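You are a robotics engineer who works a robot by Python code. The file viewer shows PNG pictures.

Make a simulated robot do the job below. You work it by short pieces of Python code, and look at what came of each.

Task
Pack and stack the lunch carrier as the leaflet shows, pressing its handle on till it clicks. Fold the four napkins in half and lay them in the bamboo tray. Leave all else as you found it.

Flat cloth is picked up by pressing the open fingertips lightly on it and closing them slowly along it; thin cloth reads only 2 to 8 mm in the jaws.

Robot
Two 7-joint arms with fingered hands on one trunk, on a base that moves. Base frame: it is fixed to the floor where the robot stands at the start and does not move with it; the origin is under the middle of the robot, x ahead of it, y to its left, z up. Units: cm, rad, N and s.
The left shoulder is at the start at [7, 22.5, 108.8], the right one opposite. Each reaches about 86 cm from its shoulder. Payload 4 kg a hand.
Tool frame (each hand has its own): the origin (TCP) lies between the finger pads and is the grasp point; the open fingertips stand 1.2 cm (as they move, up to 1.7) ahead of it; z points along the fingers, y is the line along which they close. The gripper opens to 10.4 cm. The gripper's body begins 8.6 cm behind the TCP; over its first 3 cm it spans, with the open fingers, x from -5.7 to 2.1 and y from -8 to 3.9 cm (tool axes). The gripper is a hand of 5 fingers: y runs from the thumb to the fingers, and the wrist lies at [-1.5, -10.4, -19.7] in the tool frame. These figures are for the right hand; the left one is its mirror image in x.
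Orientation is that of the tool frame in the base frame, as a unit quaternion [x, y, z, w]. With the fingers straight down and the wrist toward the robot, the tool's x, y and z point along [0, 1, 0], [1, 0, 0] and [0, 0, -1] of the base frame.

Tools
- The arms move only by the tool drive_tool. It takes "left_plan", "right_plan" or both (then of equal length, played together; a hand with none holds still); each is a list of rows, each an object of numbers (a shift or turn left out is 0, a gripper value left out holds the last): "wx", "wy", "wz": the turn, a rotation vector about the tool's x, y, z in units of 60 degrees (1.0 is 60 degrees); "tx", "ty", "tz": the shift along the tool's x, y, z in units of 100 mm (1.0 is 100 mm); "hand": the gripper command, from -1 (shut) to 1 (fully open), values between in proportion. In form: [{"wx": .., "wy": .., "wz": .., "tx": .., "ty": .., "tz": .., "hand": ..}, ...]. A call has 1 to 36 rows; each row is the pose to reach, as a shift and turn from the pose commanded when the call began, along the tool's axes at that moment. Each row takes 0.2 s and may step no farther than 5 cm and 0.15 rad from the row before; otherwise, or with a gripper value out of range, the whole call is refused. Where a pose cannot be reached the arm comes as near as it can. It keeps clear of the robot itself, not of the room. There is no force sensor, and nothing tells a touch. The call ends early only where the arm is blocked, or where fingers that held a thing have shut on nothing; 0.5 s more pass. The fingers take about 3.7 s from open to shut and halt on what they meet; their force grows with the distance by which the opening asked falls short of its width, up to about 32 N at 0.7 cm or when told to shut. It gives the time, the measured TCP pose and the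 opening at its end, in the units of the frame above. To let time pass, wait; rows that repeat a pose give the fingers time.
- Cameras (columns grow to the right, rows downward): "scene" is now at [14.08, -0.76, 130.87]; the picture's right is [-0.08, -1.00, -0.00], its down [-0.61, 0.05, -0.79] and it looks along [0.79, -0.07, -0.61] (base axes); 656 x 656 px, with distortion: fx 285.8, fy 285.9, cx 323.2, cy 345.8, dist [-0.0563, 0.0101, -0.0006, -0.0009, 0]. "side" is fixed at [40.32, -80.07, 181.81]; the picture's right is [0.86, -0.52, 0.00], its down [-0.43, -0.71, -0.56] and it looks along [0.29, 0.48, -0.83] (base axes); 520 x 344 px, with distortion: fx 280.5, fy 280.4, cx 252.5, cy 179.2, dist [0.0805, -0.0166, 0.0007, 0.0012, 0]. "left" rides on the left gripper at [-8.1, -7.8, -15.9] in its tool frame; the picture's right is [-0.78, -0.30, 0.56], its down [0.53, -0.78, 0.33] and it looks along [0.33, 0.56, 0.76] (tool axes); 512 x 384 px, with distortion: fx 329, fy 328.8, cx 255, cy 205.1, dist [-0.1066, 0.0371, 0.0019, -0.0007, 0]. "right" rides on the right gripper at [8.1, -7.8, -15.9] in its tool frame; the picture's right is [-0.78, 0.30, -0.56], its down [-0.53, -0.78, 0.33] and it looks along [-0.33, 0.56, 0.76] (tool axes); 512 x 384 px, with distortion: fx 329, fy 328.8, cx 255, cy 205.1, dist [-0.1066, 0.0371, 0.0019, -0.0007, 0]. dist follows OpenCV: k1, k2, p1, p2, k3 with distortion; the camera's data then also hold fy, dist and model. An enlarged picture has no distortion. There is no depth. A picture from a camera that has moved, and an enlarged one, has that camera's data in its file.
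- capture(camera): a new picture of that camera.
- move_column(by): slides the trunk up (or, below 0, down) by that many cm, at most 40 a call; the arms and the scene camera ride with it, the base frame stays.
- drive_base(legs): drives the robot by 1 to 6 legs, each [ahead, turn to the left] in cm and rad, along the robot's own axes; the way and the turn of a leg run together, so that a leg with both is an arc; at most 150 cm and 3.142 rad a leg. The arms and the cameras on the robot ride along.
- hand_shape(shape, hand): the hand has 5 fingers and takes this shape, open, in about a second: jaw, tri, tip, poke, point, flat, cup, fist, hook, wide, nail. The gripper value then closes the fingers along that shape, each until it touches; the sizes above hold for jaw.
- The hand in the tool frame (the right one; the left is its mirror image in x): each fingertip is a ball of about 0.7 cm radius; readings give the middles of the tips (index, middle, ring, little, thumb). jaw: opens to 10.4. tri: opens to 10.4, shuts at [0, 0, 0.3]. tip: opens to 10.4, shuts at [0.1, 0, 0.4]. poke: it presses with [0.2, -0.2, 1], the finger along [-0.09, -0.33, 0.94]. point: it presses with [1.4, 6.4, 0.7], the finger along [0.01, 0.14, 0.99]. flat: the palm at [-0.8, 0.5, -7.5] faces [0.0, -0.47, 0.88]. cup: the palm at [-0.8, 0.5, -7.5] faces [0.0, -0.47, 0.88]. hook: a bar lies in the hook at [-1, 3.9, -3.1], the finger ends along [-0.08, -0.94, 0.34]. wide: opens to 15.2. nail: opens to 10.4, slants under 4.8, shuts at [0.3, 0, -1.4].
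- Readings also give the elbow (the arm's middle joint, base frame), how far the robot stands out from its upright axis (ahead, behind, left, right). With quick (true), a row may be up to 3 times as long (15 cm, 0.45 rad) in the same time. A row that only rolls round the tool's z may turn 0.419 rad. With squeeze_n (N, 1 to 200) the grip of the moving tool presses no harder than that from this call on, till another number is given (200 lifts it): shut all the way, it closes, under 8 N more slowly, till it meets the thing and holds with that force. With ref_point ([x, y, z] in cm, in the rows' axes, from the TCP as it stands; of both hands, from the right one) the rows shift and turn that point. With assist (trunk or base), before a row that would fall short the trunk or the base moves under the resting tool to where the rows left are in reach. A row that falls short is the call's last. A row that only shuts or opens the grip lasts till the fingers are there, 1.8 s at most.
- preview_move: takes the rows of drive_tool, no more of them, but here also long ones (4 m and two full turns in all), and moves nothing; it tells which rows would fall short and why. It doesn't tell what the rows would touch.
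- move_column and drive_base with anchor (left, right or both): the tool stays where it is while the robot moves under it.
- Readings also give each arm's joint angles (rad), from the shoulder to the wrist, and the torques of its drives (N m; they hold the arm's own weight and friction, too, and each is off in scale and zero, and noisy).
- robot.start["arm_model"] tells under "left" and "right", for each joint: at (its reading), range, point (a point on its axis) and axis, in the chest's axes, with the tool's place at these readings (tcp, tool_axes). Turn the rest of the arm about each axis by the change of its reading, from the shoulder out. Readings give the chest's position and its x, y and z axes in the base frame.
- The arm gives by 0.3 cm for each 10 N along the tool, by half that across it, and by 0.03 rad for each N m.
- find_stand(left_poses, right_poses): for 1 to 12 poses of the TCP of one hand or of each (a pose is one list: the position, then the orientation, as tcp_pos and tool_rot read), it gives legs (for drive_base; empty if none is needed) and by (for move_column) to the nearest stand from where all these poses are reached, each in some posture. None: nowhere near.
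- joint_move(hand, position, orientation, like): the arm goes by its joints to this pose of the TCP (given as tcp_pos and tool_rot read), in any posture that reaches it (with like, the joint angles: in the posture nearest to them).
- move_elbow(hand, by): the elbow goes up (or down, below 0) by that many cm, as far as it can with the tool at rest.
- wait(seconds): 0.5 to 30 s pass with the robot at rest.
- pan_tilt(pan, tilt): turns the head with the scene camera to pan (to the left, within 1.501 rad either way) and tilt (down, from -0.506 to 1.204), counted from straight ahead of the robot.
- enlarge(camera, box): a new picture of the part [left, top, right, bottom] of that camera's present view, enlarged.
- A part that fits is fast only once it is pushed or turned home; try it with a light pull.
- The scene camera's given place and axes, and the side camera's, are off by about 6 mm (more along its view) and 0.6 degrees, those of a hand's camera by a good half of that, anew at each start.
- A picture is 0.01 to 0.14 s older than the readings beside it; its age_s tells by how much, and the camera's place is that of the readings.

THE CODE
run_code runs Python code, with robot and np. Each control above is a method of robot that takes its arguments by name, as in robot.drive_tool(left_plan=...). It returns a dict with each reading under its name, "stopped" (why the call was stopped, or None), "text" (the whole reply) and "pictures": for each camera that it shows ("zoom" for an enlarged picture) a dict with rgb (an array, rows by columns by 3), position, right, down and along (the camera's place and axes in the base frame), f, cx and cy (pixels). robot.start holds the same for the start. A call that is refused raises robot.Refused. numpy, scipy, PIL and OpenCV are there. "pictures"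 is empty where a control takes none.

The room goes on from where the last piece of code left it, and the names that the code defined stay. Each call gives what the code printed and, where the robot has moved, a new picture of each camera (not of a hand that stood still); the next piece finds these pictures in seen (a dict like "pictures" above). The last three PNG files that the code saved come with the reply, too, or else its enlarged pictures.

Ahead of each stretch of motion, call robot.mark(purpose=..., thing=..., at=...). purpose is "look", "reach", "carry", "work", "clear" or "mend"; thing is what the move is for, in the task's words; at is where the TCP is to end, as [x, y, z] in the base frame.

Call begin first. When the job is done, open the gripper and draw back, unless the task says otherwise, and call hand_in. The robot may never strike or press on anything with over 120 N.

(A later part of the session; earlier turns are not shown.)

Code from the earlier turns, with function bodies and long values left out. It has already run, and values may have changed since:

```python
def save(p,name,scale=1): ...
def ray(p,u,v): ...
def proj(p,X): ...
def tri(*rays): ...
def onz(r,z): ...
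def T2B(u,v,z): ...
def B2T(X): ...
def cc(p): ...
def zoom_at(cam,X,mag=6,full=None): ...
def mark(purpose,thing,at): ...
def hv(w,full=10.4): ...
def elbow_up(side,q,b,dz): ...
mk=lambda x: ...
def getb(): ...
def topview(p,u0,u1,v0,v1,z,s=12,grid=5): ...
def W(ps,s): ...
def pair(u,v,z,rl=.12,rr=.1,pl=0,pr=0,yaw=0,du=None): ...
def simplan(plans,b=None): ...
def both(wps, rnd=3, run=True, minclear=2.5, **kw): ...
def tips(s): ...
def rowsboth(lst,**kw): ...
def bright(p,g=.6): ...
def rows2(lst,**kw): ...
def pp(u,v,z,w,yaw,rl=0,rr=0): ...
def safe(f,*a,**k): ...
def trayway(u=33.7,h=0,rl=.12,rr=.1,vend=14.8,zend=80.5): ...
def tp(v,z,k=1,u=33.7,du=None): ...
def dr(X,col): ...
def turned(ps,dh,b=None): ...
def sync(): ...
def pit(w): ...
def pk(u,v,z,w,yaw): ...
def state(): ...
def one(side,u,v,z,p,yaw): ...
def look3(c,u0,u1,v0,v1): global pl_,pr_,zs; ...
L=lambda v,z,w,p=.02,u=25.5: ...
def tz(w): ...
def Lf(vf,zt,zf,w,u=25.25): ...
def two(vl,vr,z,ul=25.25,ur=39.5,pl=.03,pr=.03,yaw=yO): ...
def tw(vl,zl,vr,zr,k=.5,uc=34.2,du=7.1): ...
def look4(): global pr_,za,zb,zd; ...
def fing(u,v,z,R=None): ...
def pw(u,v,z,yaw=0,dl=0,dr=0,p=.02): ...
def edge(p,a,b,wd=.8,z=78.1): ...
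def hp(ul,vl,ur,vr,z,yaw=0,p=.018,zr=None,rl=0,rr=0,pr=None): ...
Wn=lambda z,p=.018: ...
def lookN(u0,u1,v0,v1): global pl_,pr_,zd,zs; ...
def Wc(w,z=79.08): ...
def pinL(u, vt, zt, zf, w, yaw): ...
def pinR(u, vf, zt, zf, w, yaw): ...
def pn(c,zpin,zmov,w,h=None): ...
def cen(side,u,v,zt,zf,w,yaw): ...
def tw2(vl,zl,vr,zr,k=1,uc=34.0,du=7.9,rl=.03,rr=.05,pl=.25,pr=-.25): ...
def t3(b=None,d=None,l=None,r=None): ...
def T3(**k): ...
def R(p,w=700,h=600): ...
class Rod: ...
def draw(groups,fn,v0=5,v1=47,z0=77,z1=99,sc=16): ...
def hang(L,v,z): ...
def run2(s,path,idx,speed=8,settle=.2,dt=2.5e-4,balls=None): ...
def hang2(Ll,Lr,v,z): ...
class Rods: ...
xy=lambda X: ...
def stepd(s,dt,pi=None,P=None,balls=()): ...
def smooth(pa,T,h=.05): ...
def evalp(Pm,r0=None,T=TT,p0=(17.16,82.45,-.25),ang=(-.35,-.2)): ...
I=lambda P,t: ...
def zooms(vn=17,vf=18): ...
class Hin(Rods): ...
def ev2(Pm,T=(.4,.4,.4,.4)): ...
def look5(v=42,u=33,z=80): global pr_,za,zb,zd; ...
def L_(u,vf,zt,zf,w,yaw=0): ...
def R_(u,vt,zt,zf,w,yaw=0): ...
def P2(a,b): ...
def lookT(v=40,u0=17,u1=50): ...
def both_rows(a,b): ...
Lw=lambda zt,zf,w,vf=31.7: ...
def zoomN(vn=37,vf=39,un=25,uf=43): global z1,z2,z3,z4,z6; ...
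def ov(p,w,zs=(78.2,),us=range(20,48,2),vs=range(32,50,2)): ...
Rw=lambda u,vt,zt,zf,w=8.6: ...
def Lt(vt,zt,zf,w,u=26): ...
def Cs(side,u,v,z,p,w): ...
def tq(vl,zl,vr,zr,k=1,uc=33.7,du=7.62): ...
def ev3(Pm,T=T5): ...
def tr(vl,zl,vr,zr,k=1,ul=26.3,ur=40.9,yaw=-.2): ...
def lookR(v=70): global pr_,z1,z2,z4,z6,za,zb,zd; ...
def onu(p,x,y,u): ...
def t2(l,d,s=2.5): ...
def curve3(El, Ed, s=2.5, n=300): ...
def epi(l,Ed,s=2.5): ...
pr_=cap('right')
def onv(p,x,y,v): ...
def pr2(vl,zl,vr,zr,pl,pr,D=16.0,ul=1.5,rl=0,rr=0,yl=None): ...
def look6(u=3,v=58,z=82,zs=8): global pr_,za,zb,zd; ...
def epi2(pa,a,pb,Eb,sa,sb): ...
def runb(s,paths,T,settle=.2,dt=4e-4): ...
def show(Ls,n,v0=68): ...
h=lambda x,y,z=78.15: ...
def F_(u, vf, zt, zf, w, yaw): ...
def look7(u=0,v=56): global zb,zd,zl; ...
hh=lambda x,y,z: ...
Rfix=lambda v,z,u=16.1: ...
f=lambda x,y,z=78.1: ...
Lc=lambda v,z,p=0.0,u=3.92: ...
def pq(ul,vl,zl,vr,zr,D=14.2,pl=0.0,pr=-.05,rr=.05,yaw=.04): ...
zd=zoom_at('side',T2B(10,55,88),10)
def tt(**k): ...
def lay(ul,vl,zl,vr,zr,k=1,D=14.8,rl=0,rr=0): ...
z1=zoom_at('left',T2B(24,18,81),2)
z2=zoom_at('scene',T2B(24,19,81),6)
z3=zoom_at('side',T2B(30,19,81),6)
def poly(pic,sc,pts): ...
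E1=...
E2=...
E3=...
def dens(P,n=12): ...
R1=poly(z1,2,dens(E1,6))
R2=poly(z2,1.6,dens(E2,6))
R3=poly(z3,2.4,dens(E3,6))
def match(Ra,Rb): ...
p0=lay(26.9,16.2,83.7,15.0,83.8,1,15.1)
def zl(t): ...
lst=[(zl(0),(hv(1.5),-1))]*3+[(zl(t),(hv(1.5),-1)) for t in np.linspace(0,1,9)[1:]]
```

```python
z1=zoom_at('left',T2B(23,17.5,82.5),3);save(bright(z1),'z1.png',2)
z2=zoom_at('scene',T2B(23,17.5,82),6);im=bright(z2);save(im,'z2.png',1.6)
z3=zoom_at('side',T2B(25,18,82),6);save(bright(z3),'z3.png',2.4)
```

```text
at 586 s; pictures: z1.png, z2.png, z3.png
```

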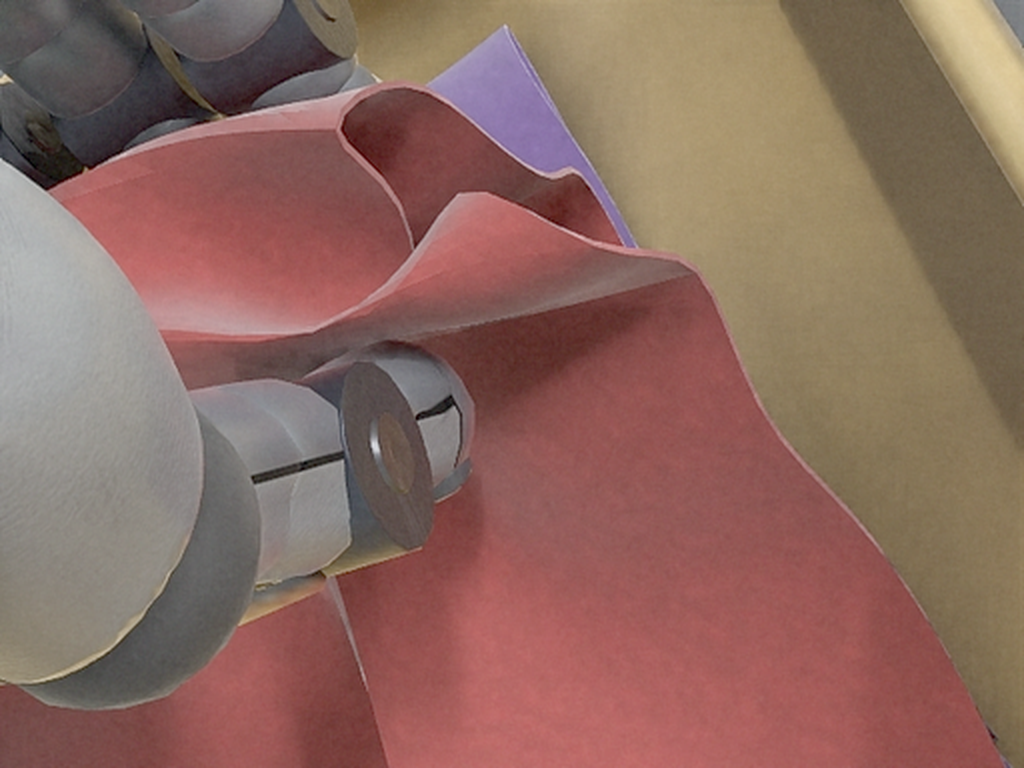

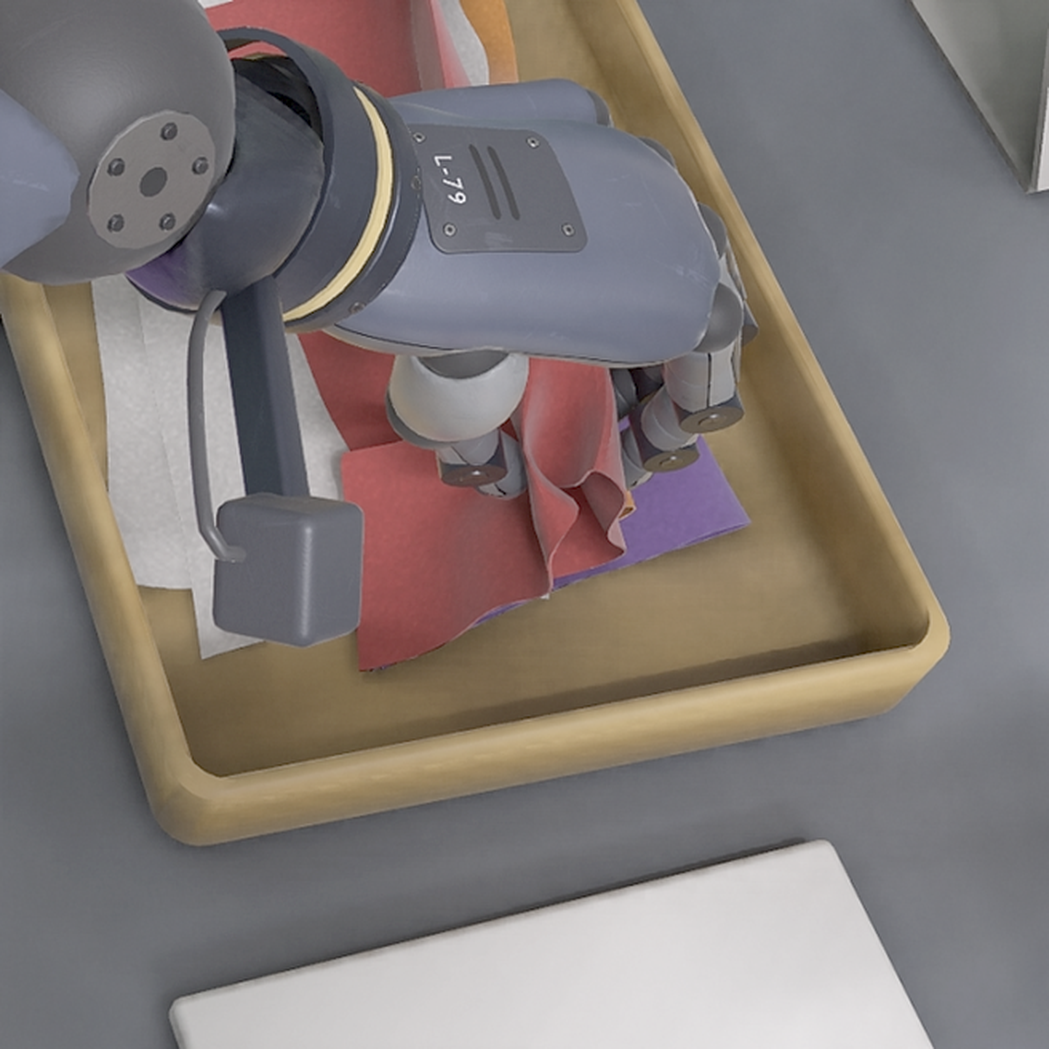

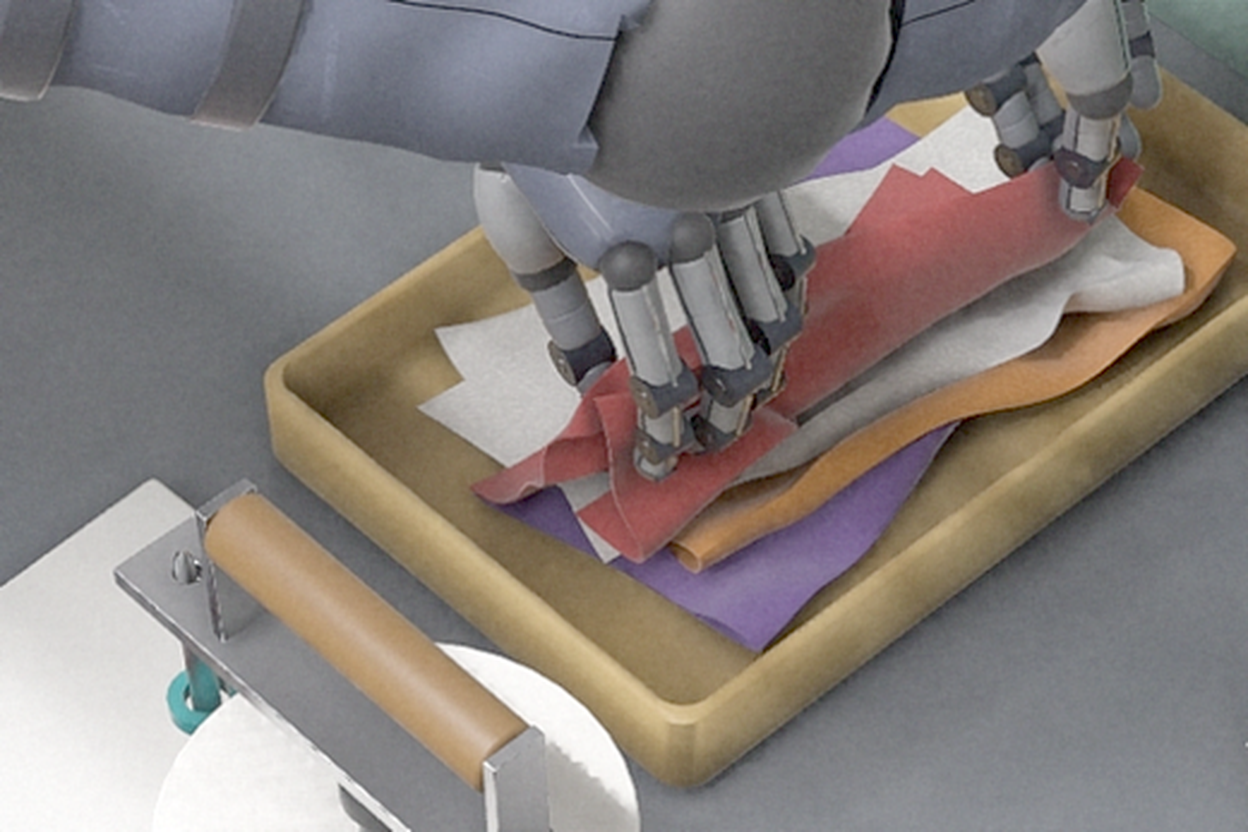

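```python
p1={'left':(zl(1)['left'][0]+np.array([0.1,-0.1,-0.3]),p0['left'][1]),'right':p0['right']}
mark('mend','red napkin',T2B(*p1['left'][0]))
safe(rows2,[(p1,(-1,-1))]*6,squeeze_n=12)
state();look4()
```

```text
left t 587.8 at [84.44 -2.37 83.85] err [ 0.076 -0.103 -0.05 ] rot err [0.002 0.007 0.004] open 0.0 q [0.935, -0.159, -1.553, 1.077, 1.396, -0.559, -0.56] chest z 126.36
right t 587.8 at [102.36   0.11  83.69] err [ 0.121  0.075 -0.11 ] rot err [ 0.001 -0.004  0.003] open 0.0 q [1.159, 0.654, -1.48, 0.935, 1.813, -1.155, -1.422] chest z 126.36
left open 0.0 tcp [24.05 16.48 83.85] tips [[23.26, 15.9, 83.44], [25.23, 16.08, 83.44], [24.12, 17.11, 83.2]] tq [11.   -6.12  3.91 -1.26  0.69  0.25 -0.06]
right open 0.0 tcp [42.09 15.05 83.69] tips [[41.62, 15.42, 82.99], [43.2, 15.19, 83.21], [42.14, 14.19, 83.45]] tq [ 8.53  1.99  1.81 -2.58  0.5  -0.35 -0.01]
at 588 s; pictures: scene, left, side, l.png, b.png, d.png
```

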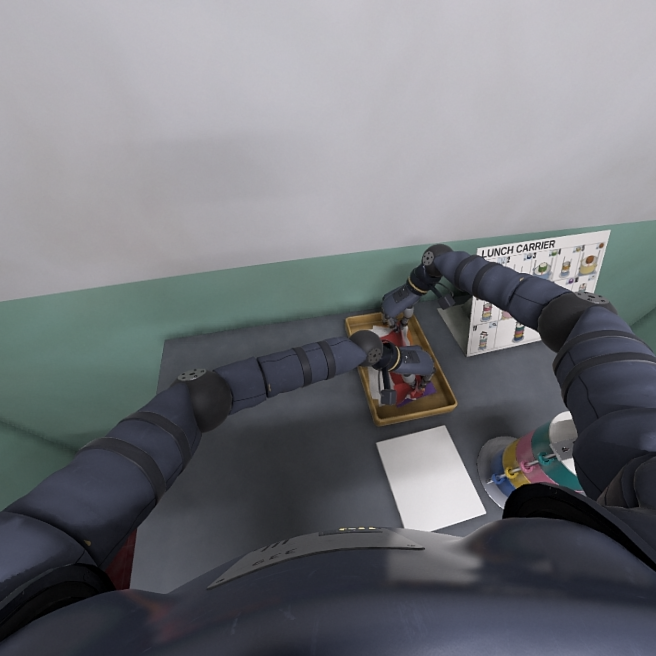

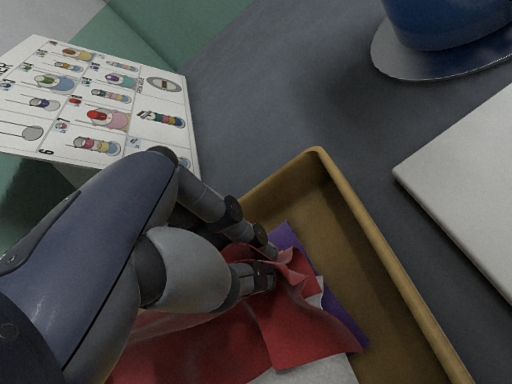

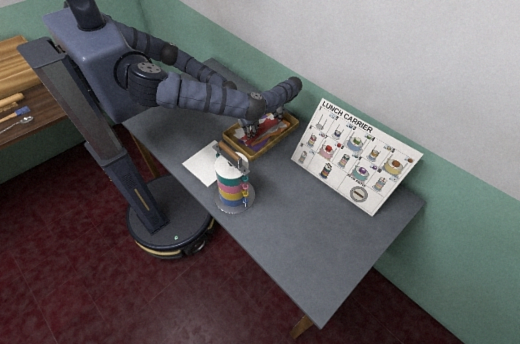

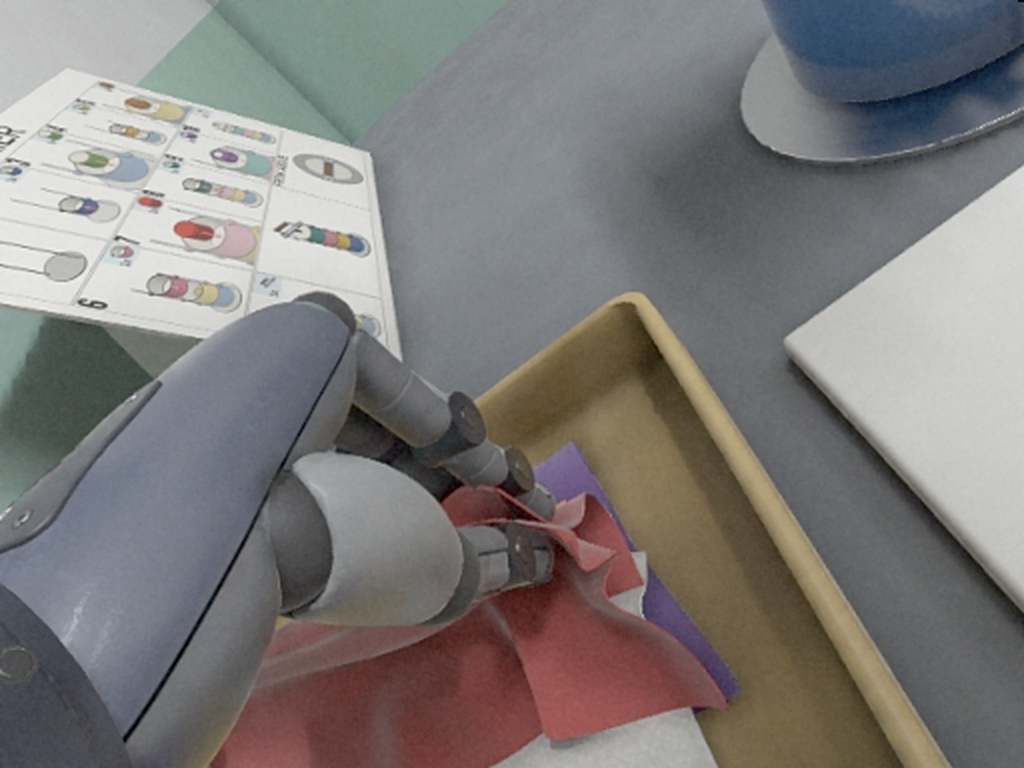

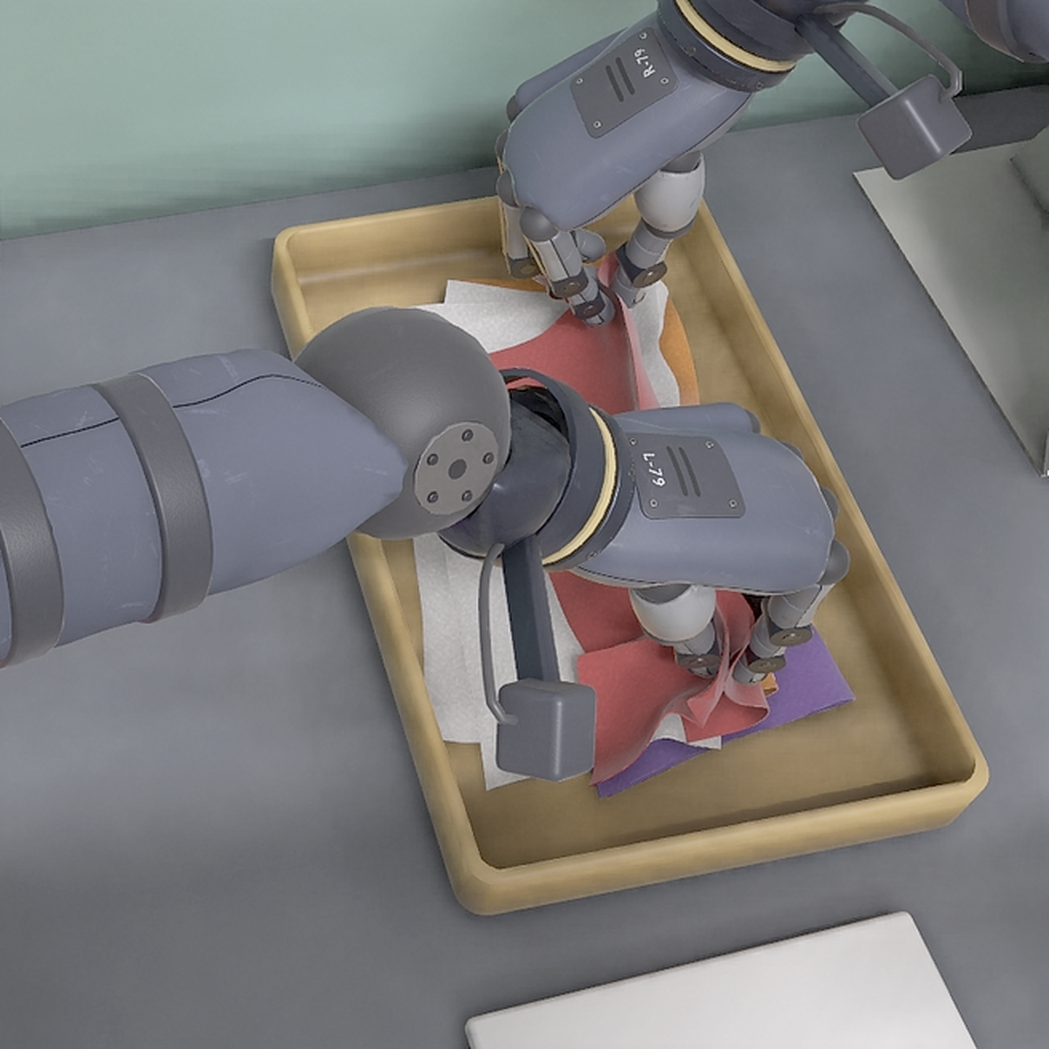

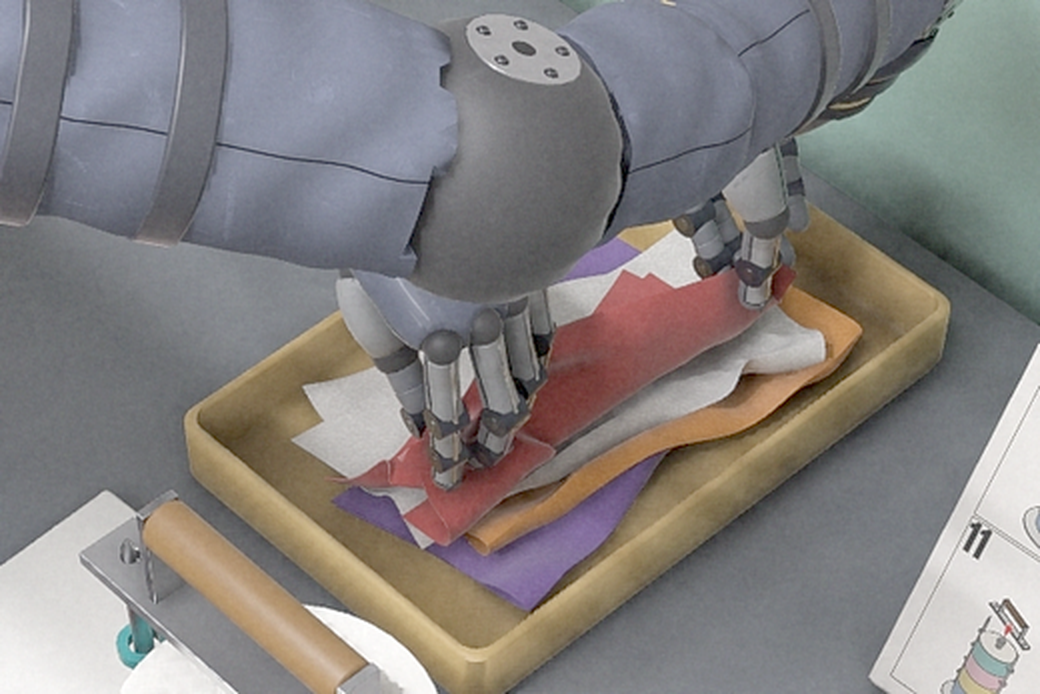

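```python
print(np.linalg.norm(p1['left'][0]-p1['right'][0]))
mark('mend','red napkin',T2B(24.3,21,90))
wp=[(lay(24.2,17.8,86.5,16.3,86.7,.85,18.3),-1,1.0),(lay(24.3,21,90.2,20,91,.5,18.6),-1,1.2)]
safe(both,wp,squeeze_n=12)
state();look6(33,21,85,5)
```

```text
18.023348163732845
  sim left clear 29.4 margin (0.26, 2) j6min 0.56 err 0.0 q [ 1.11 -0.04 -1.57  1.37  1.27 -0.74 -0.22]
  sim right clear 7.5 margin (0.78, 6) j6min 1.16 err 0.0 q [ 1.24  0.68 -1.42  1.06  1.89 -1.23 -1.33]
  hand gap 8.2
left t 590.7 at [83.83  2.05 90.15] err [ 0.121 -0.044 -0.05 ] rot err [0.    0.004 0.   ] open 0.0 q [1.114, -0.038, -1.573, 1.358, 1.279, -0.735, -0.227] chest z 126.3
right t 590.7 at [102.04   5.13  90.98] err [-0.005  0.017 -0.02 ] rot err [0.002 0.002 0.002] open 0.0 q [1.246, 0.677, -1.436, 1.059, 1.901, -1.223, -1.333] chest z 126.3
left open 0.0 tcp [24.41 20.93 90.15] tips [[23.62, 20.4, 89.67], [25.59, 20.59, 89.7], [24.55, 21.59, 89.65]] tq [11.19 -4.49  5.55 -2.43  0.7   0.18 -0.05]
right open 0.0 tcp [42.85 20.02 90.98] tips [[42.38, 20.47, 90.33], [43.97, 20.24, 90.52], [42.91, 19.2, 90.64]] tq [ 8.72  0.66  2.54 -2.27  0.48 -0.07 -0.02]
at 591 s; pictures: scene, right, left, side, l.png, b.png, d.png
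```

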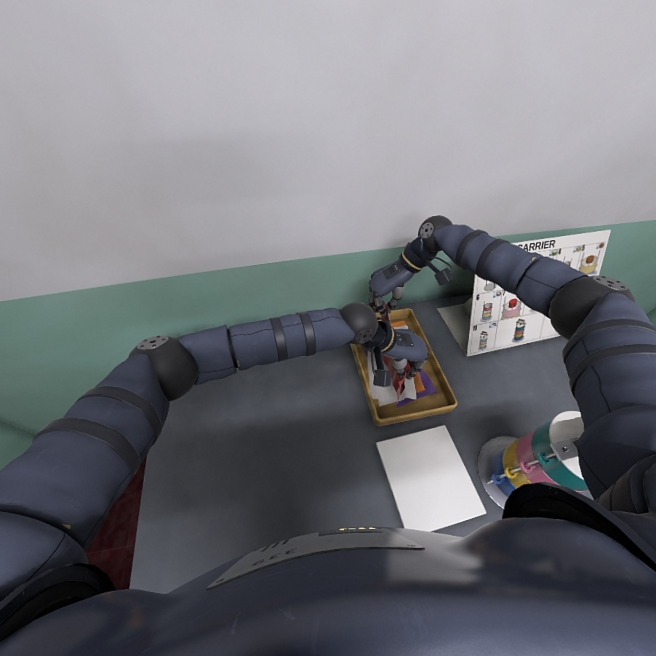

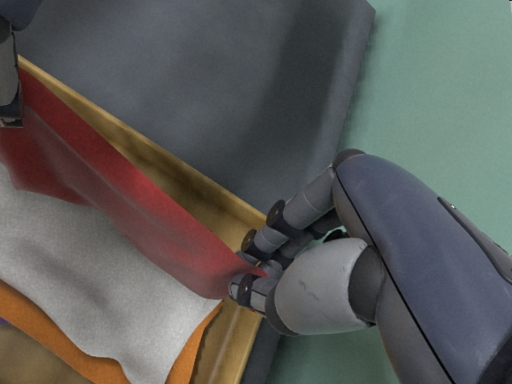

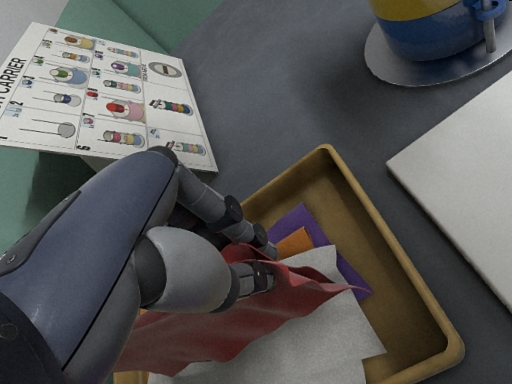

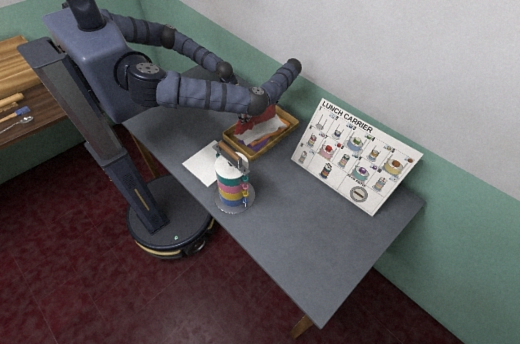

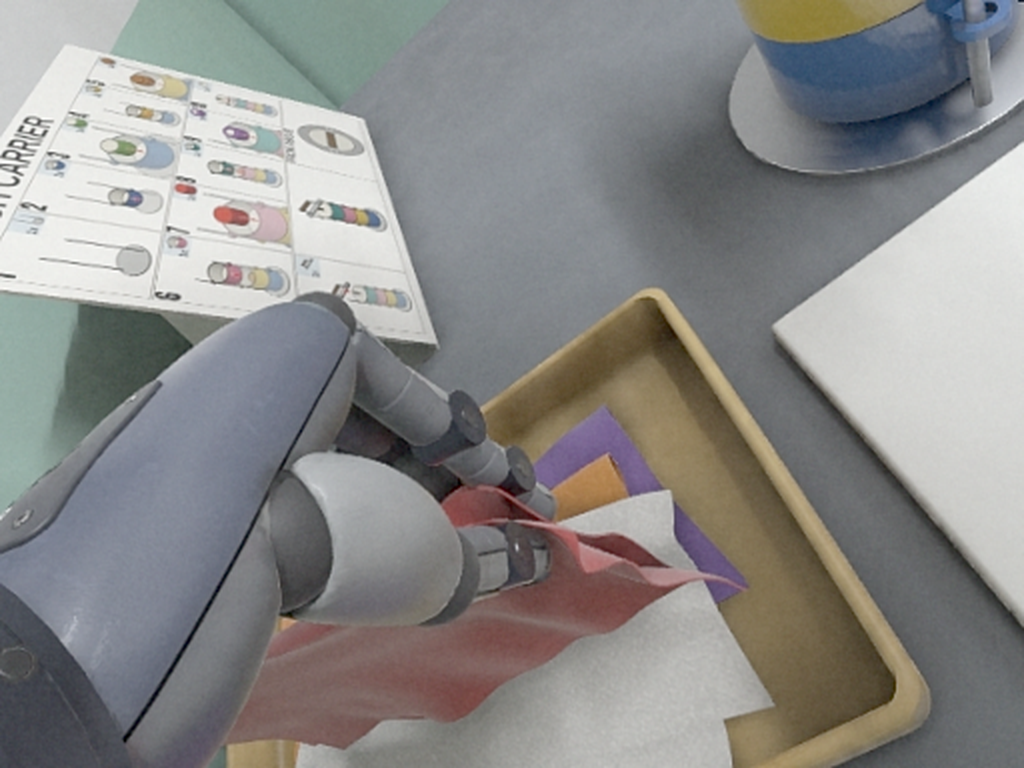

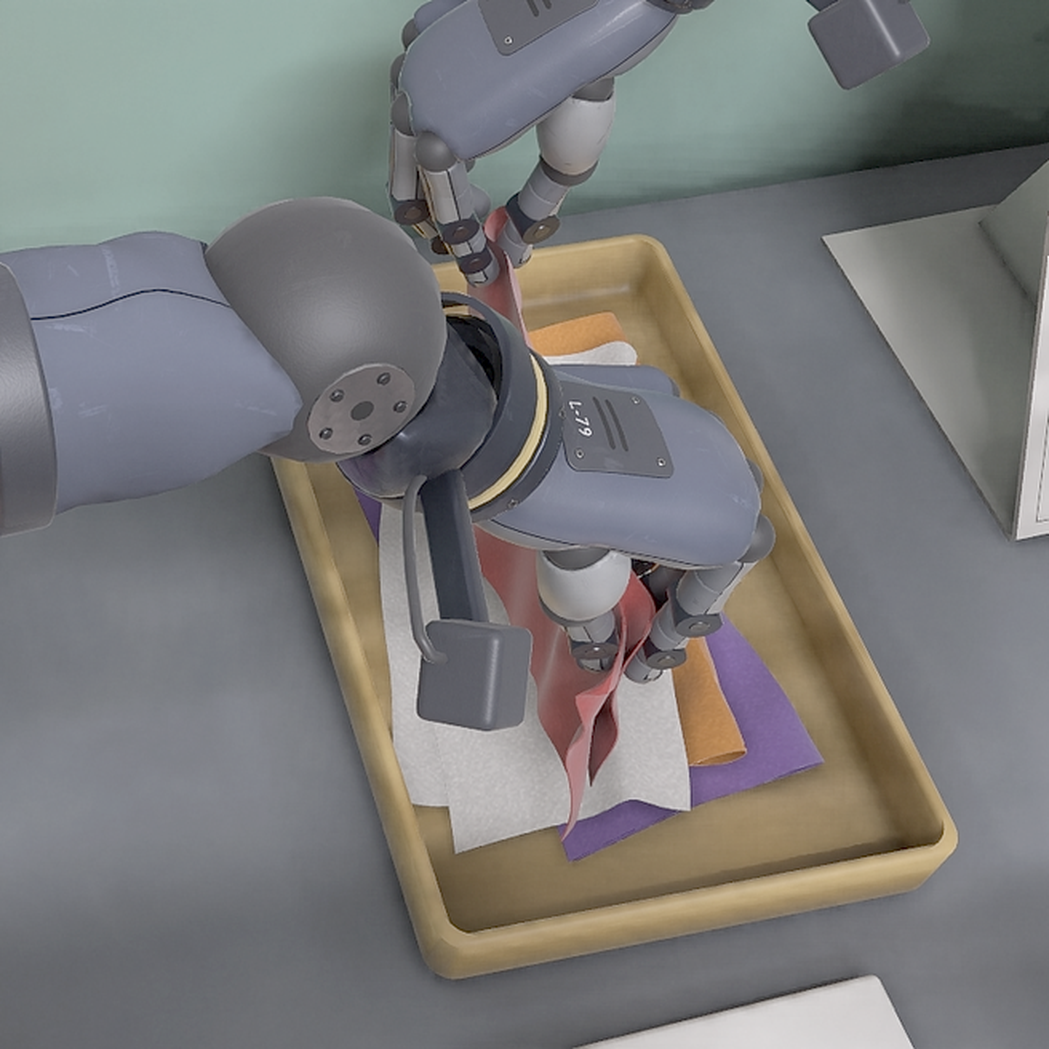

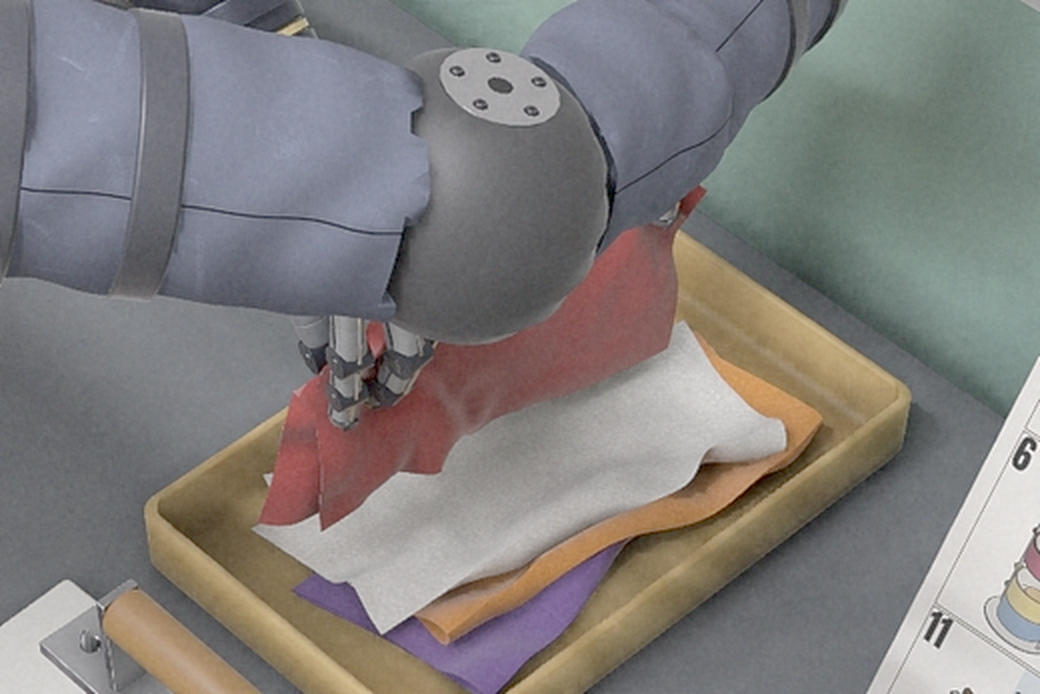

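```python
print('top near',T3(b=(563,840),l=(742,588),d=(254,525)))
print('bottom near',T3(b=(590,787),d=(322,530)))
r1=ray(cc(zd),669/2,348/2)
for z in (80,81,82,83,84): 
    X=onz(r1,z);print(B2T(X).round(1),np.round(proj(cc(pr_),X),0) if True else '')
z1=zoom_at('right',T2B(38,20,85),1.6);save(bright(z1),'z1.png',2)
z3=zoom_at('side',T2B(33,21,84),6);save(bright(z3),'z3.png',2.4)
z2=zoom_at('left',T2B(27,22,84),1.6);save(bright(z2),'z2.png',2)
```

```text
top near (array([20.3 , 23.02, 82.73]), [0.04, 0.19, 0.17])
bottom near (array([22.51, 21.  , 82.15]), [0.05, 0.05])
[45.  19.7 80. ] [[204. 295.]]
[44.2 19.  81. ] [[198. 298.]]
[43.4 18.3 82. ] [[190. 302.]]
[42.6 17.6 83. ] [[182. 307.]]
[41.8 16.9 84. ] [[173. 311.]]
at 596 s; pictures: z1.png, z3.png, z2.png
```

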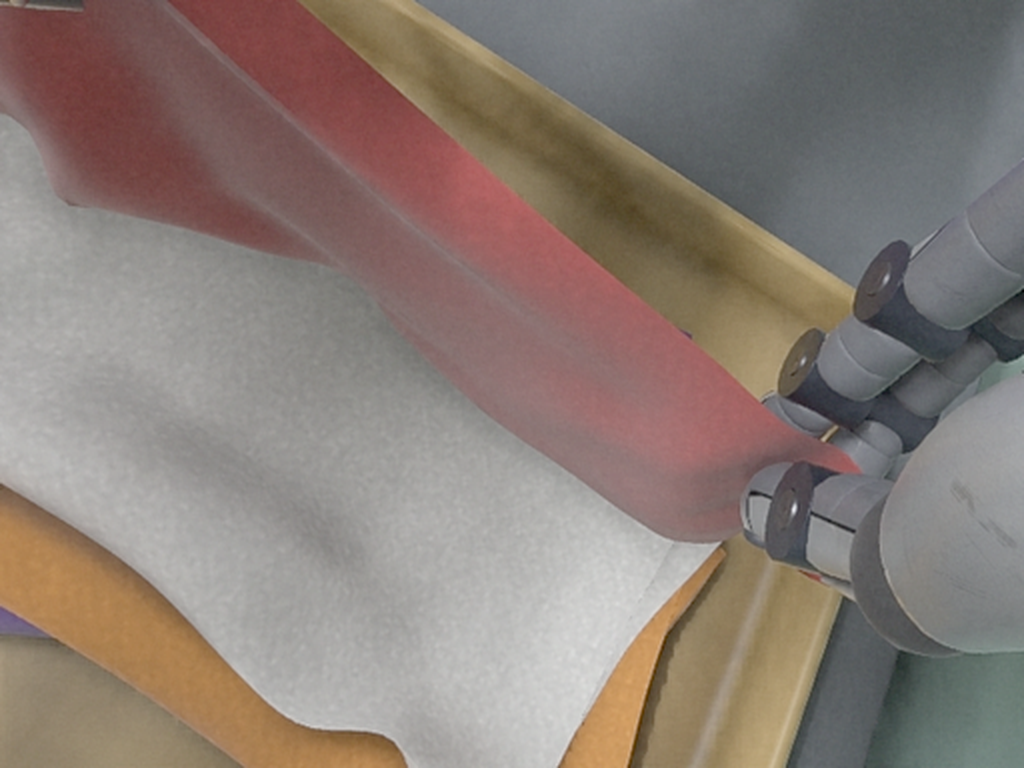

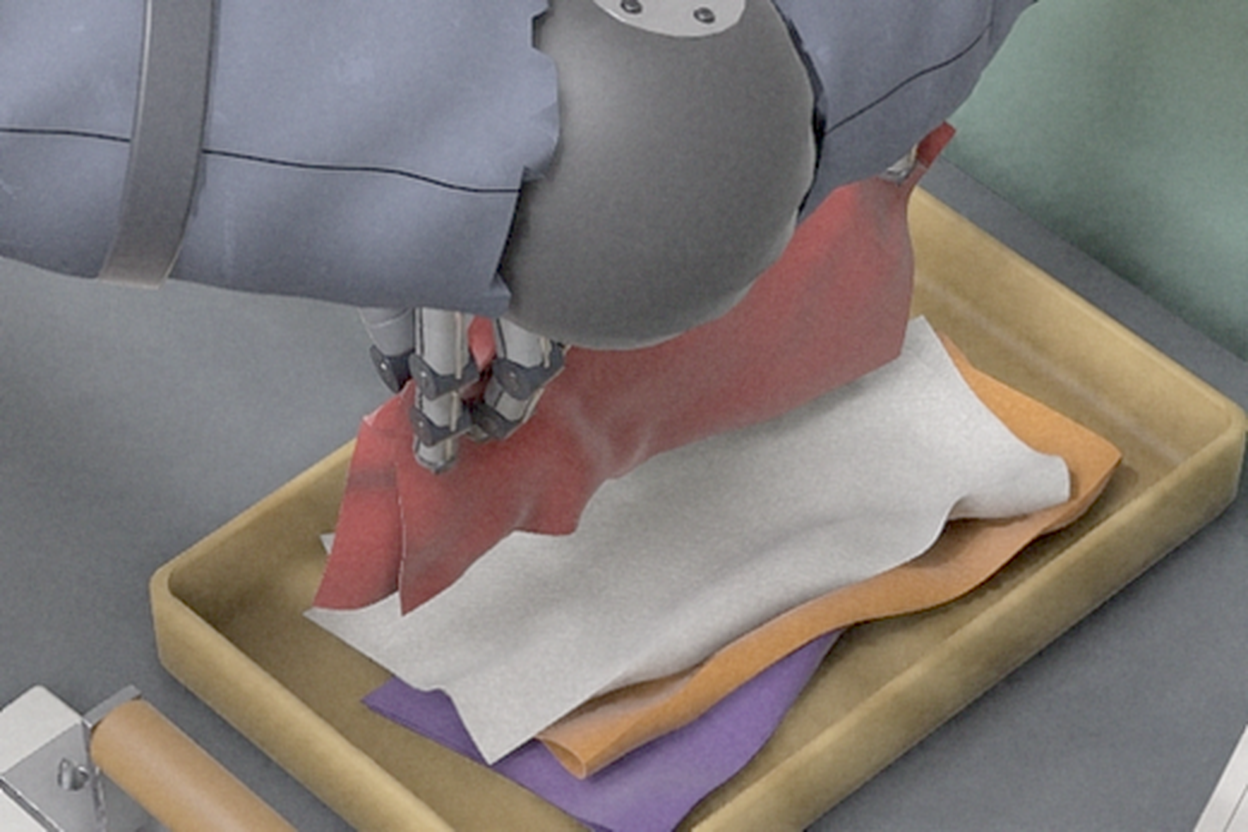

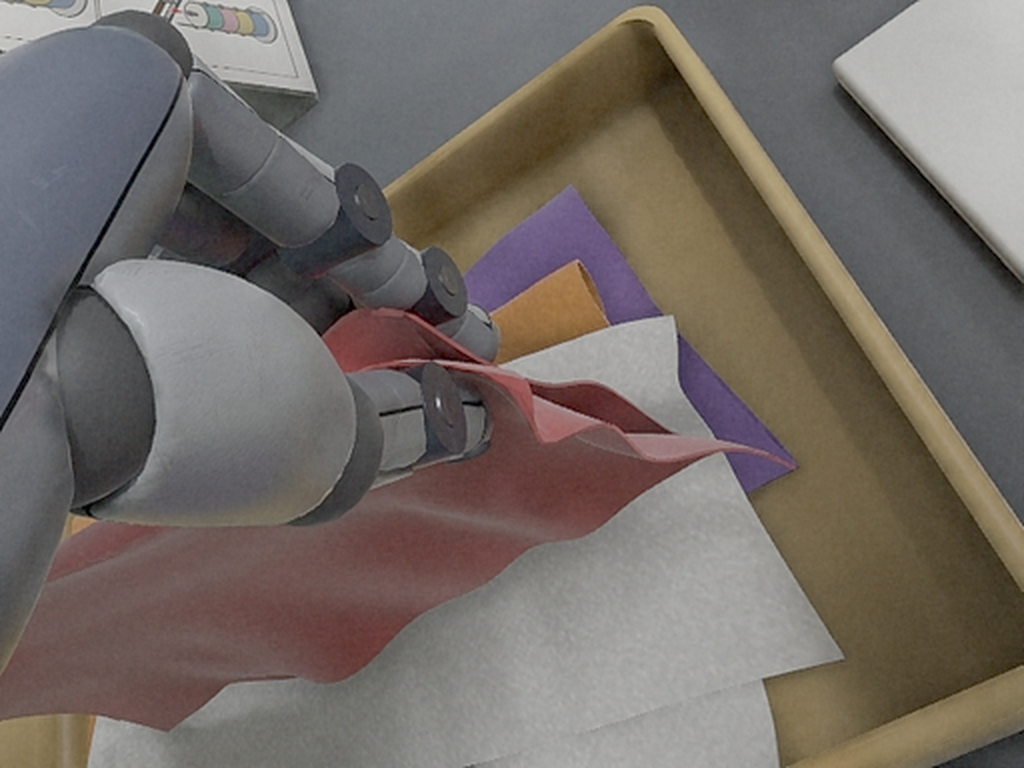

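```python
for kf in (0,-.5,-1):
    wp=[(lay(24.6,26,91.3,25.5,93,.4,18.6),-1,2.2),
    (lay(24.6,31,90.6,31,92.6,.2,18.6),-1,2.2),
    (lay(24.6,31,88.6,31,90.3,0,18.6),-1,1.2),
    (lay(24.6,24.5,86.8,23.5,88,kf*.6,18.6),-1,1.2),
    (lay(24.6,21.5,85,19.8,85.8,kf,18.6),-1,1.0),
    (lay(24.6,18.8,83.4,16.6,83.8,kf,18.6),-1,.8)]
    print(kf);both(wp,run=False)
```

```text
0
  sim left clear 28.1 margin (0.18, 2) j6min 0.74 err 0.0 q [ 1.04 -0.22 -1.63  1.03  1.34 -0.76 -0.4 ]
  sim right clear 4.9 margin (0.71, 4) j6min 1.13 err 0.0 q [ 1.09  0.61 -1.34  0.74  2.03 -1.22 -1.65]
  hand gap 8.9
24 rows; every row is in reach
left fingertips at the last pose, as now bent (base frame): [[83.9, -0.7, 82.9], [85.7, -0.2, 82.9], [87.3, 0.4, 83.3], [88.8, 0.4, 84.6], [84.5, 0.6, 83.0]]
right fingertips at the last pose, as now bent (base frame): [[102.4, 2.3, 83.2], [104.1, 2.4, 83.4], [105.7, 2.3, 83.7], [107.1, 2.8, 85.0], [103.2, 1.1, 83.4]]
-0.5
  sim left clear 26.5 margin (0.09, 2) j6min 0.74 err 0.0 q [ 1.08 -0.31 -1.65  0.94  1.33 -0.86 -0.37]
  sim right clear 2.3 margin (0.57, 4) j6min 1.13 err 0.0 q [ 1.06  0.58 -1.27  0.61  2.12 -1.3  -1.78]
  hand gap 8.9
24 rows; every row is in reach
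left fingertips at the last pose, as now bent (base frame): [[83.9, -0.6, 82.8], [85.7, -0.1, 82.8], [87.3, 0.4, 83.3], [88.8, 0.3, 84.6], [84.5, 0.7, 83.1]]
right fingertips at the last pose, as now bent (base frame): [[102.4, 2.4, 83.3], [104.1, 2.4, 83.4], [105.7, 2.4, 83.7], [107.2, 2.6, 85.0], [103.2, 1.2, 83.3]]
-1
  sim left clear 25.0 margin (0.0, 2) j6min 0.74 err 0.12 q [ 1.04 -0.4  -1.57  0.81  1.22 -1.03 -0.39]
  sim right clear 0.2 margin (0.36, 4) j6min 1.13 err 0.0 q [ 1.06  0.5  -1.21  0.39  2.21 -1.42 -1.93]
  hand gap 8.9
24 rows; left hand would fall short: row 22, 23, 24 (row 22: the arm would meet the robot's body; short by 0.9 cm and 0.0 rad; the last pose is in reach with the trunk moved by -10.0 cm; with assist the robot looks for a place from which the rows are in reach)
left fingertips at the last pose, as now bent (base frame): [[83.9, -0.5, 82.8], [85.7, 0.0, 82.8], [87.2, 0.4, 83.3], [88.8, 0.1, 84.6], [84.5, 0.7, 83.1]]
right fingertips at the last pose, as now bent (base frame): [[102.4, 2.4, 83.4], [104.0, 2.5, 83.4], [105.7, 2.4, 83.7], [107.2, 2.5, 85.0], [103.2, 1.3, 83.2]]
at 599 s; pictures: scene, side
```

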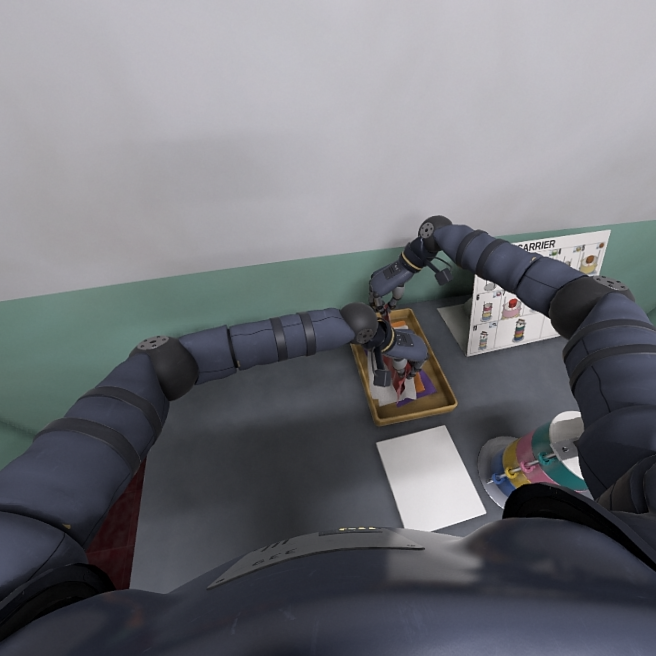

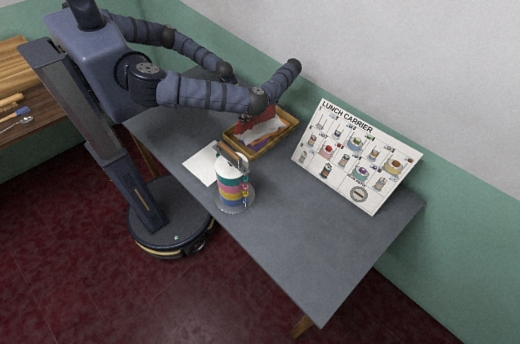

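```python
wp=[(lay(24.8,26,91.3,25.5,93,.4,18.6),-1,2.2),
(lay(25.0,31,90.6,31,92.6,.3,18.6),-1,2.0),
(lay(25.0,31,88.6,31,90.3,.2,18.6),-1,1.2),
(lay(25.0,24.5,86.8,23.5,88,.2,18.6),-1,1.2),
(lay(25.0,21.5,85.1,19.8,85.9,.2,18.6),-1,1.0)]
mark('carry','red napkin',T2B(25,21.5,85.1))
safe(both,wp,rnd=1.5,squeeze_n=12)
state();look4()
```

```text
sim left clear 30.8 margin (0.31, 2) j6min 0.73 err 0.0 q [ 1.06 -0.09 -1.62  1.21  1.31 -0.73 -0.34]
  sim right clear 7.7 margin (0.79, 6) j6min 1.14 err 0.0 q [ 1.14  0.61 -1.39  0.87  1.96 -1.19 -1.5 ]
  hand gap 8.9
left t 602.8 at [84.37  2.62 85.08] err [ 0.085 -0.113 -0.02 ] rot err [ 0.002  0.002 -0.003] open 0.0 q [1.054, -0.098, -1.602, 1.199, 1.309, -0.745, -0.356] chest z 126.39
right t 602.8 at [102.78   5.1   85.81] err [ 0.058  0.043 -0.09 ] rot err [ 0.004 -0.003  0.001] open 0.0 q [1.148, 0.606, -1.407, 0.867, 1.981, -1.18, -1.508] chest z 126.39
left open 0.0 tcp [25.06 21.37 85.08] tips [[24.26, 20.89, 84.56], [26.23, 21.04, 84.61], [25.22, 22.06, 84.64]] tq [10.04 -4.78  5.13 -2.56  0.58  0.27  0.06]
right open 0.0 tcp [43.57 19.83 85.81] tips [[43.12, 20.34, 85.19], [44.69, 20.06, 85.38], [43.62, 19.04, 85.41]] tq [ 9.02  2.27  2.09 -2.21  0.56 -0.3  -0.04]
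at 603 s; pictures: scene, right, left, side, l.png, b.png, d.png
```

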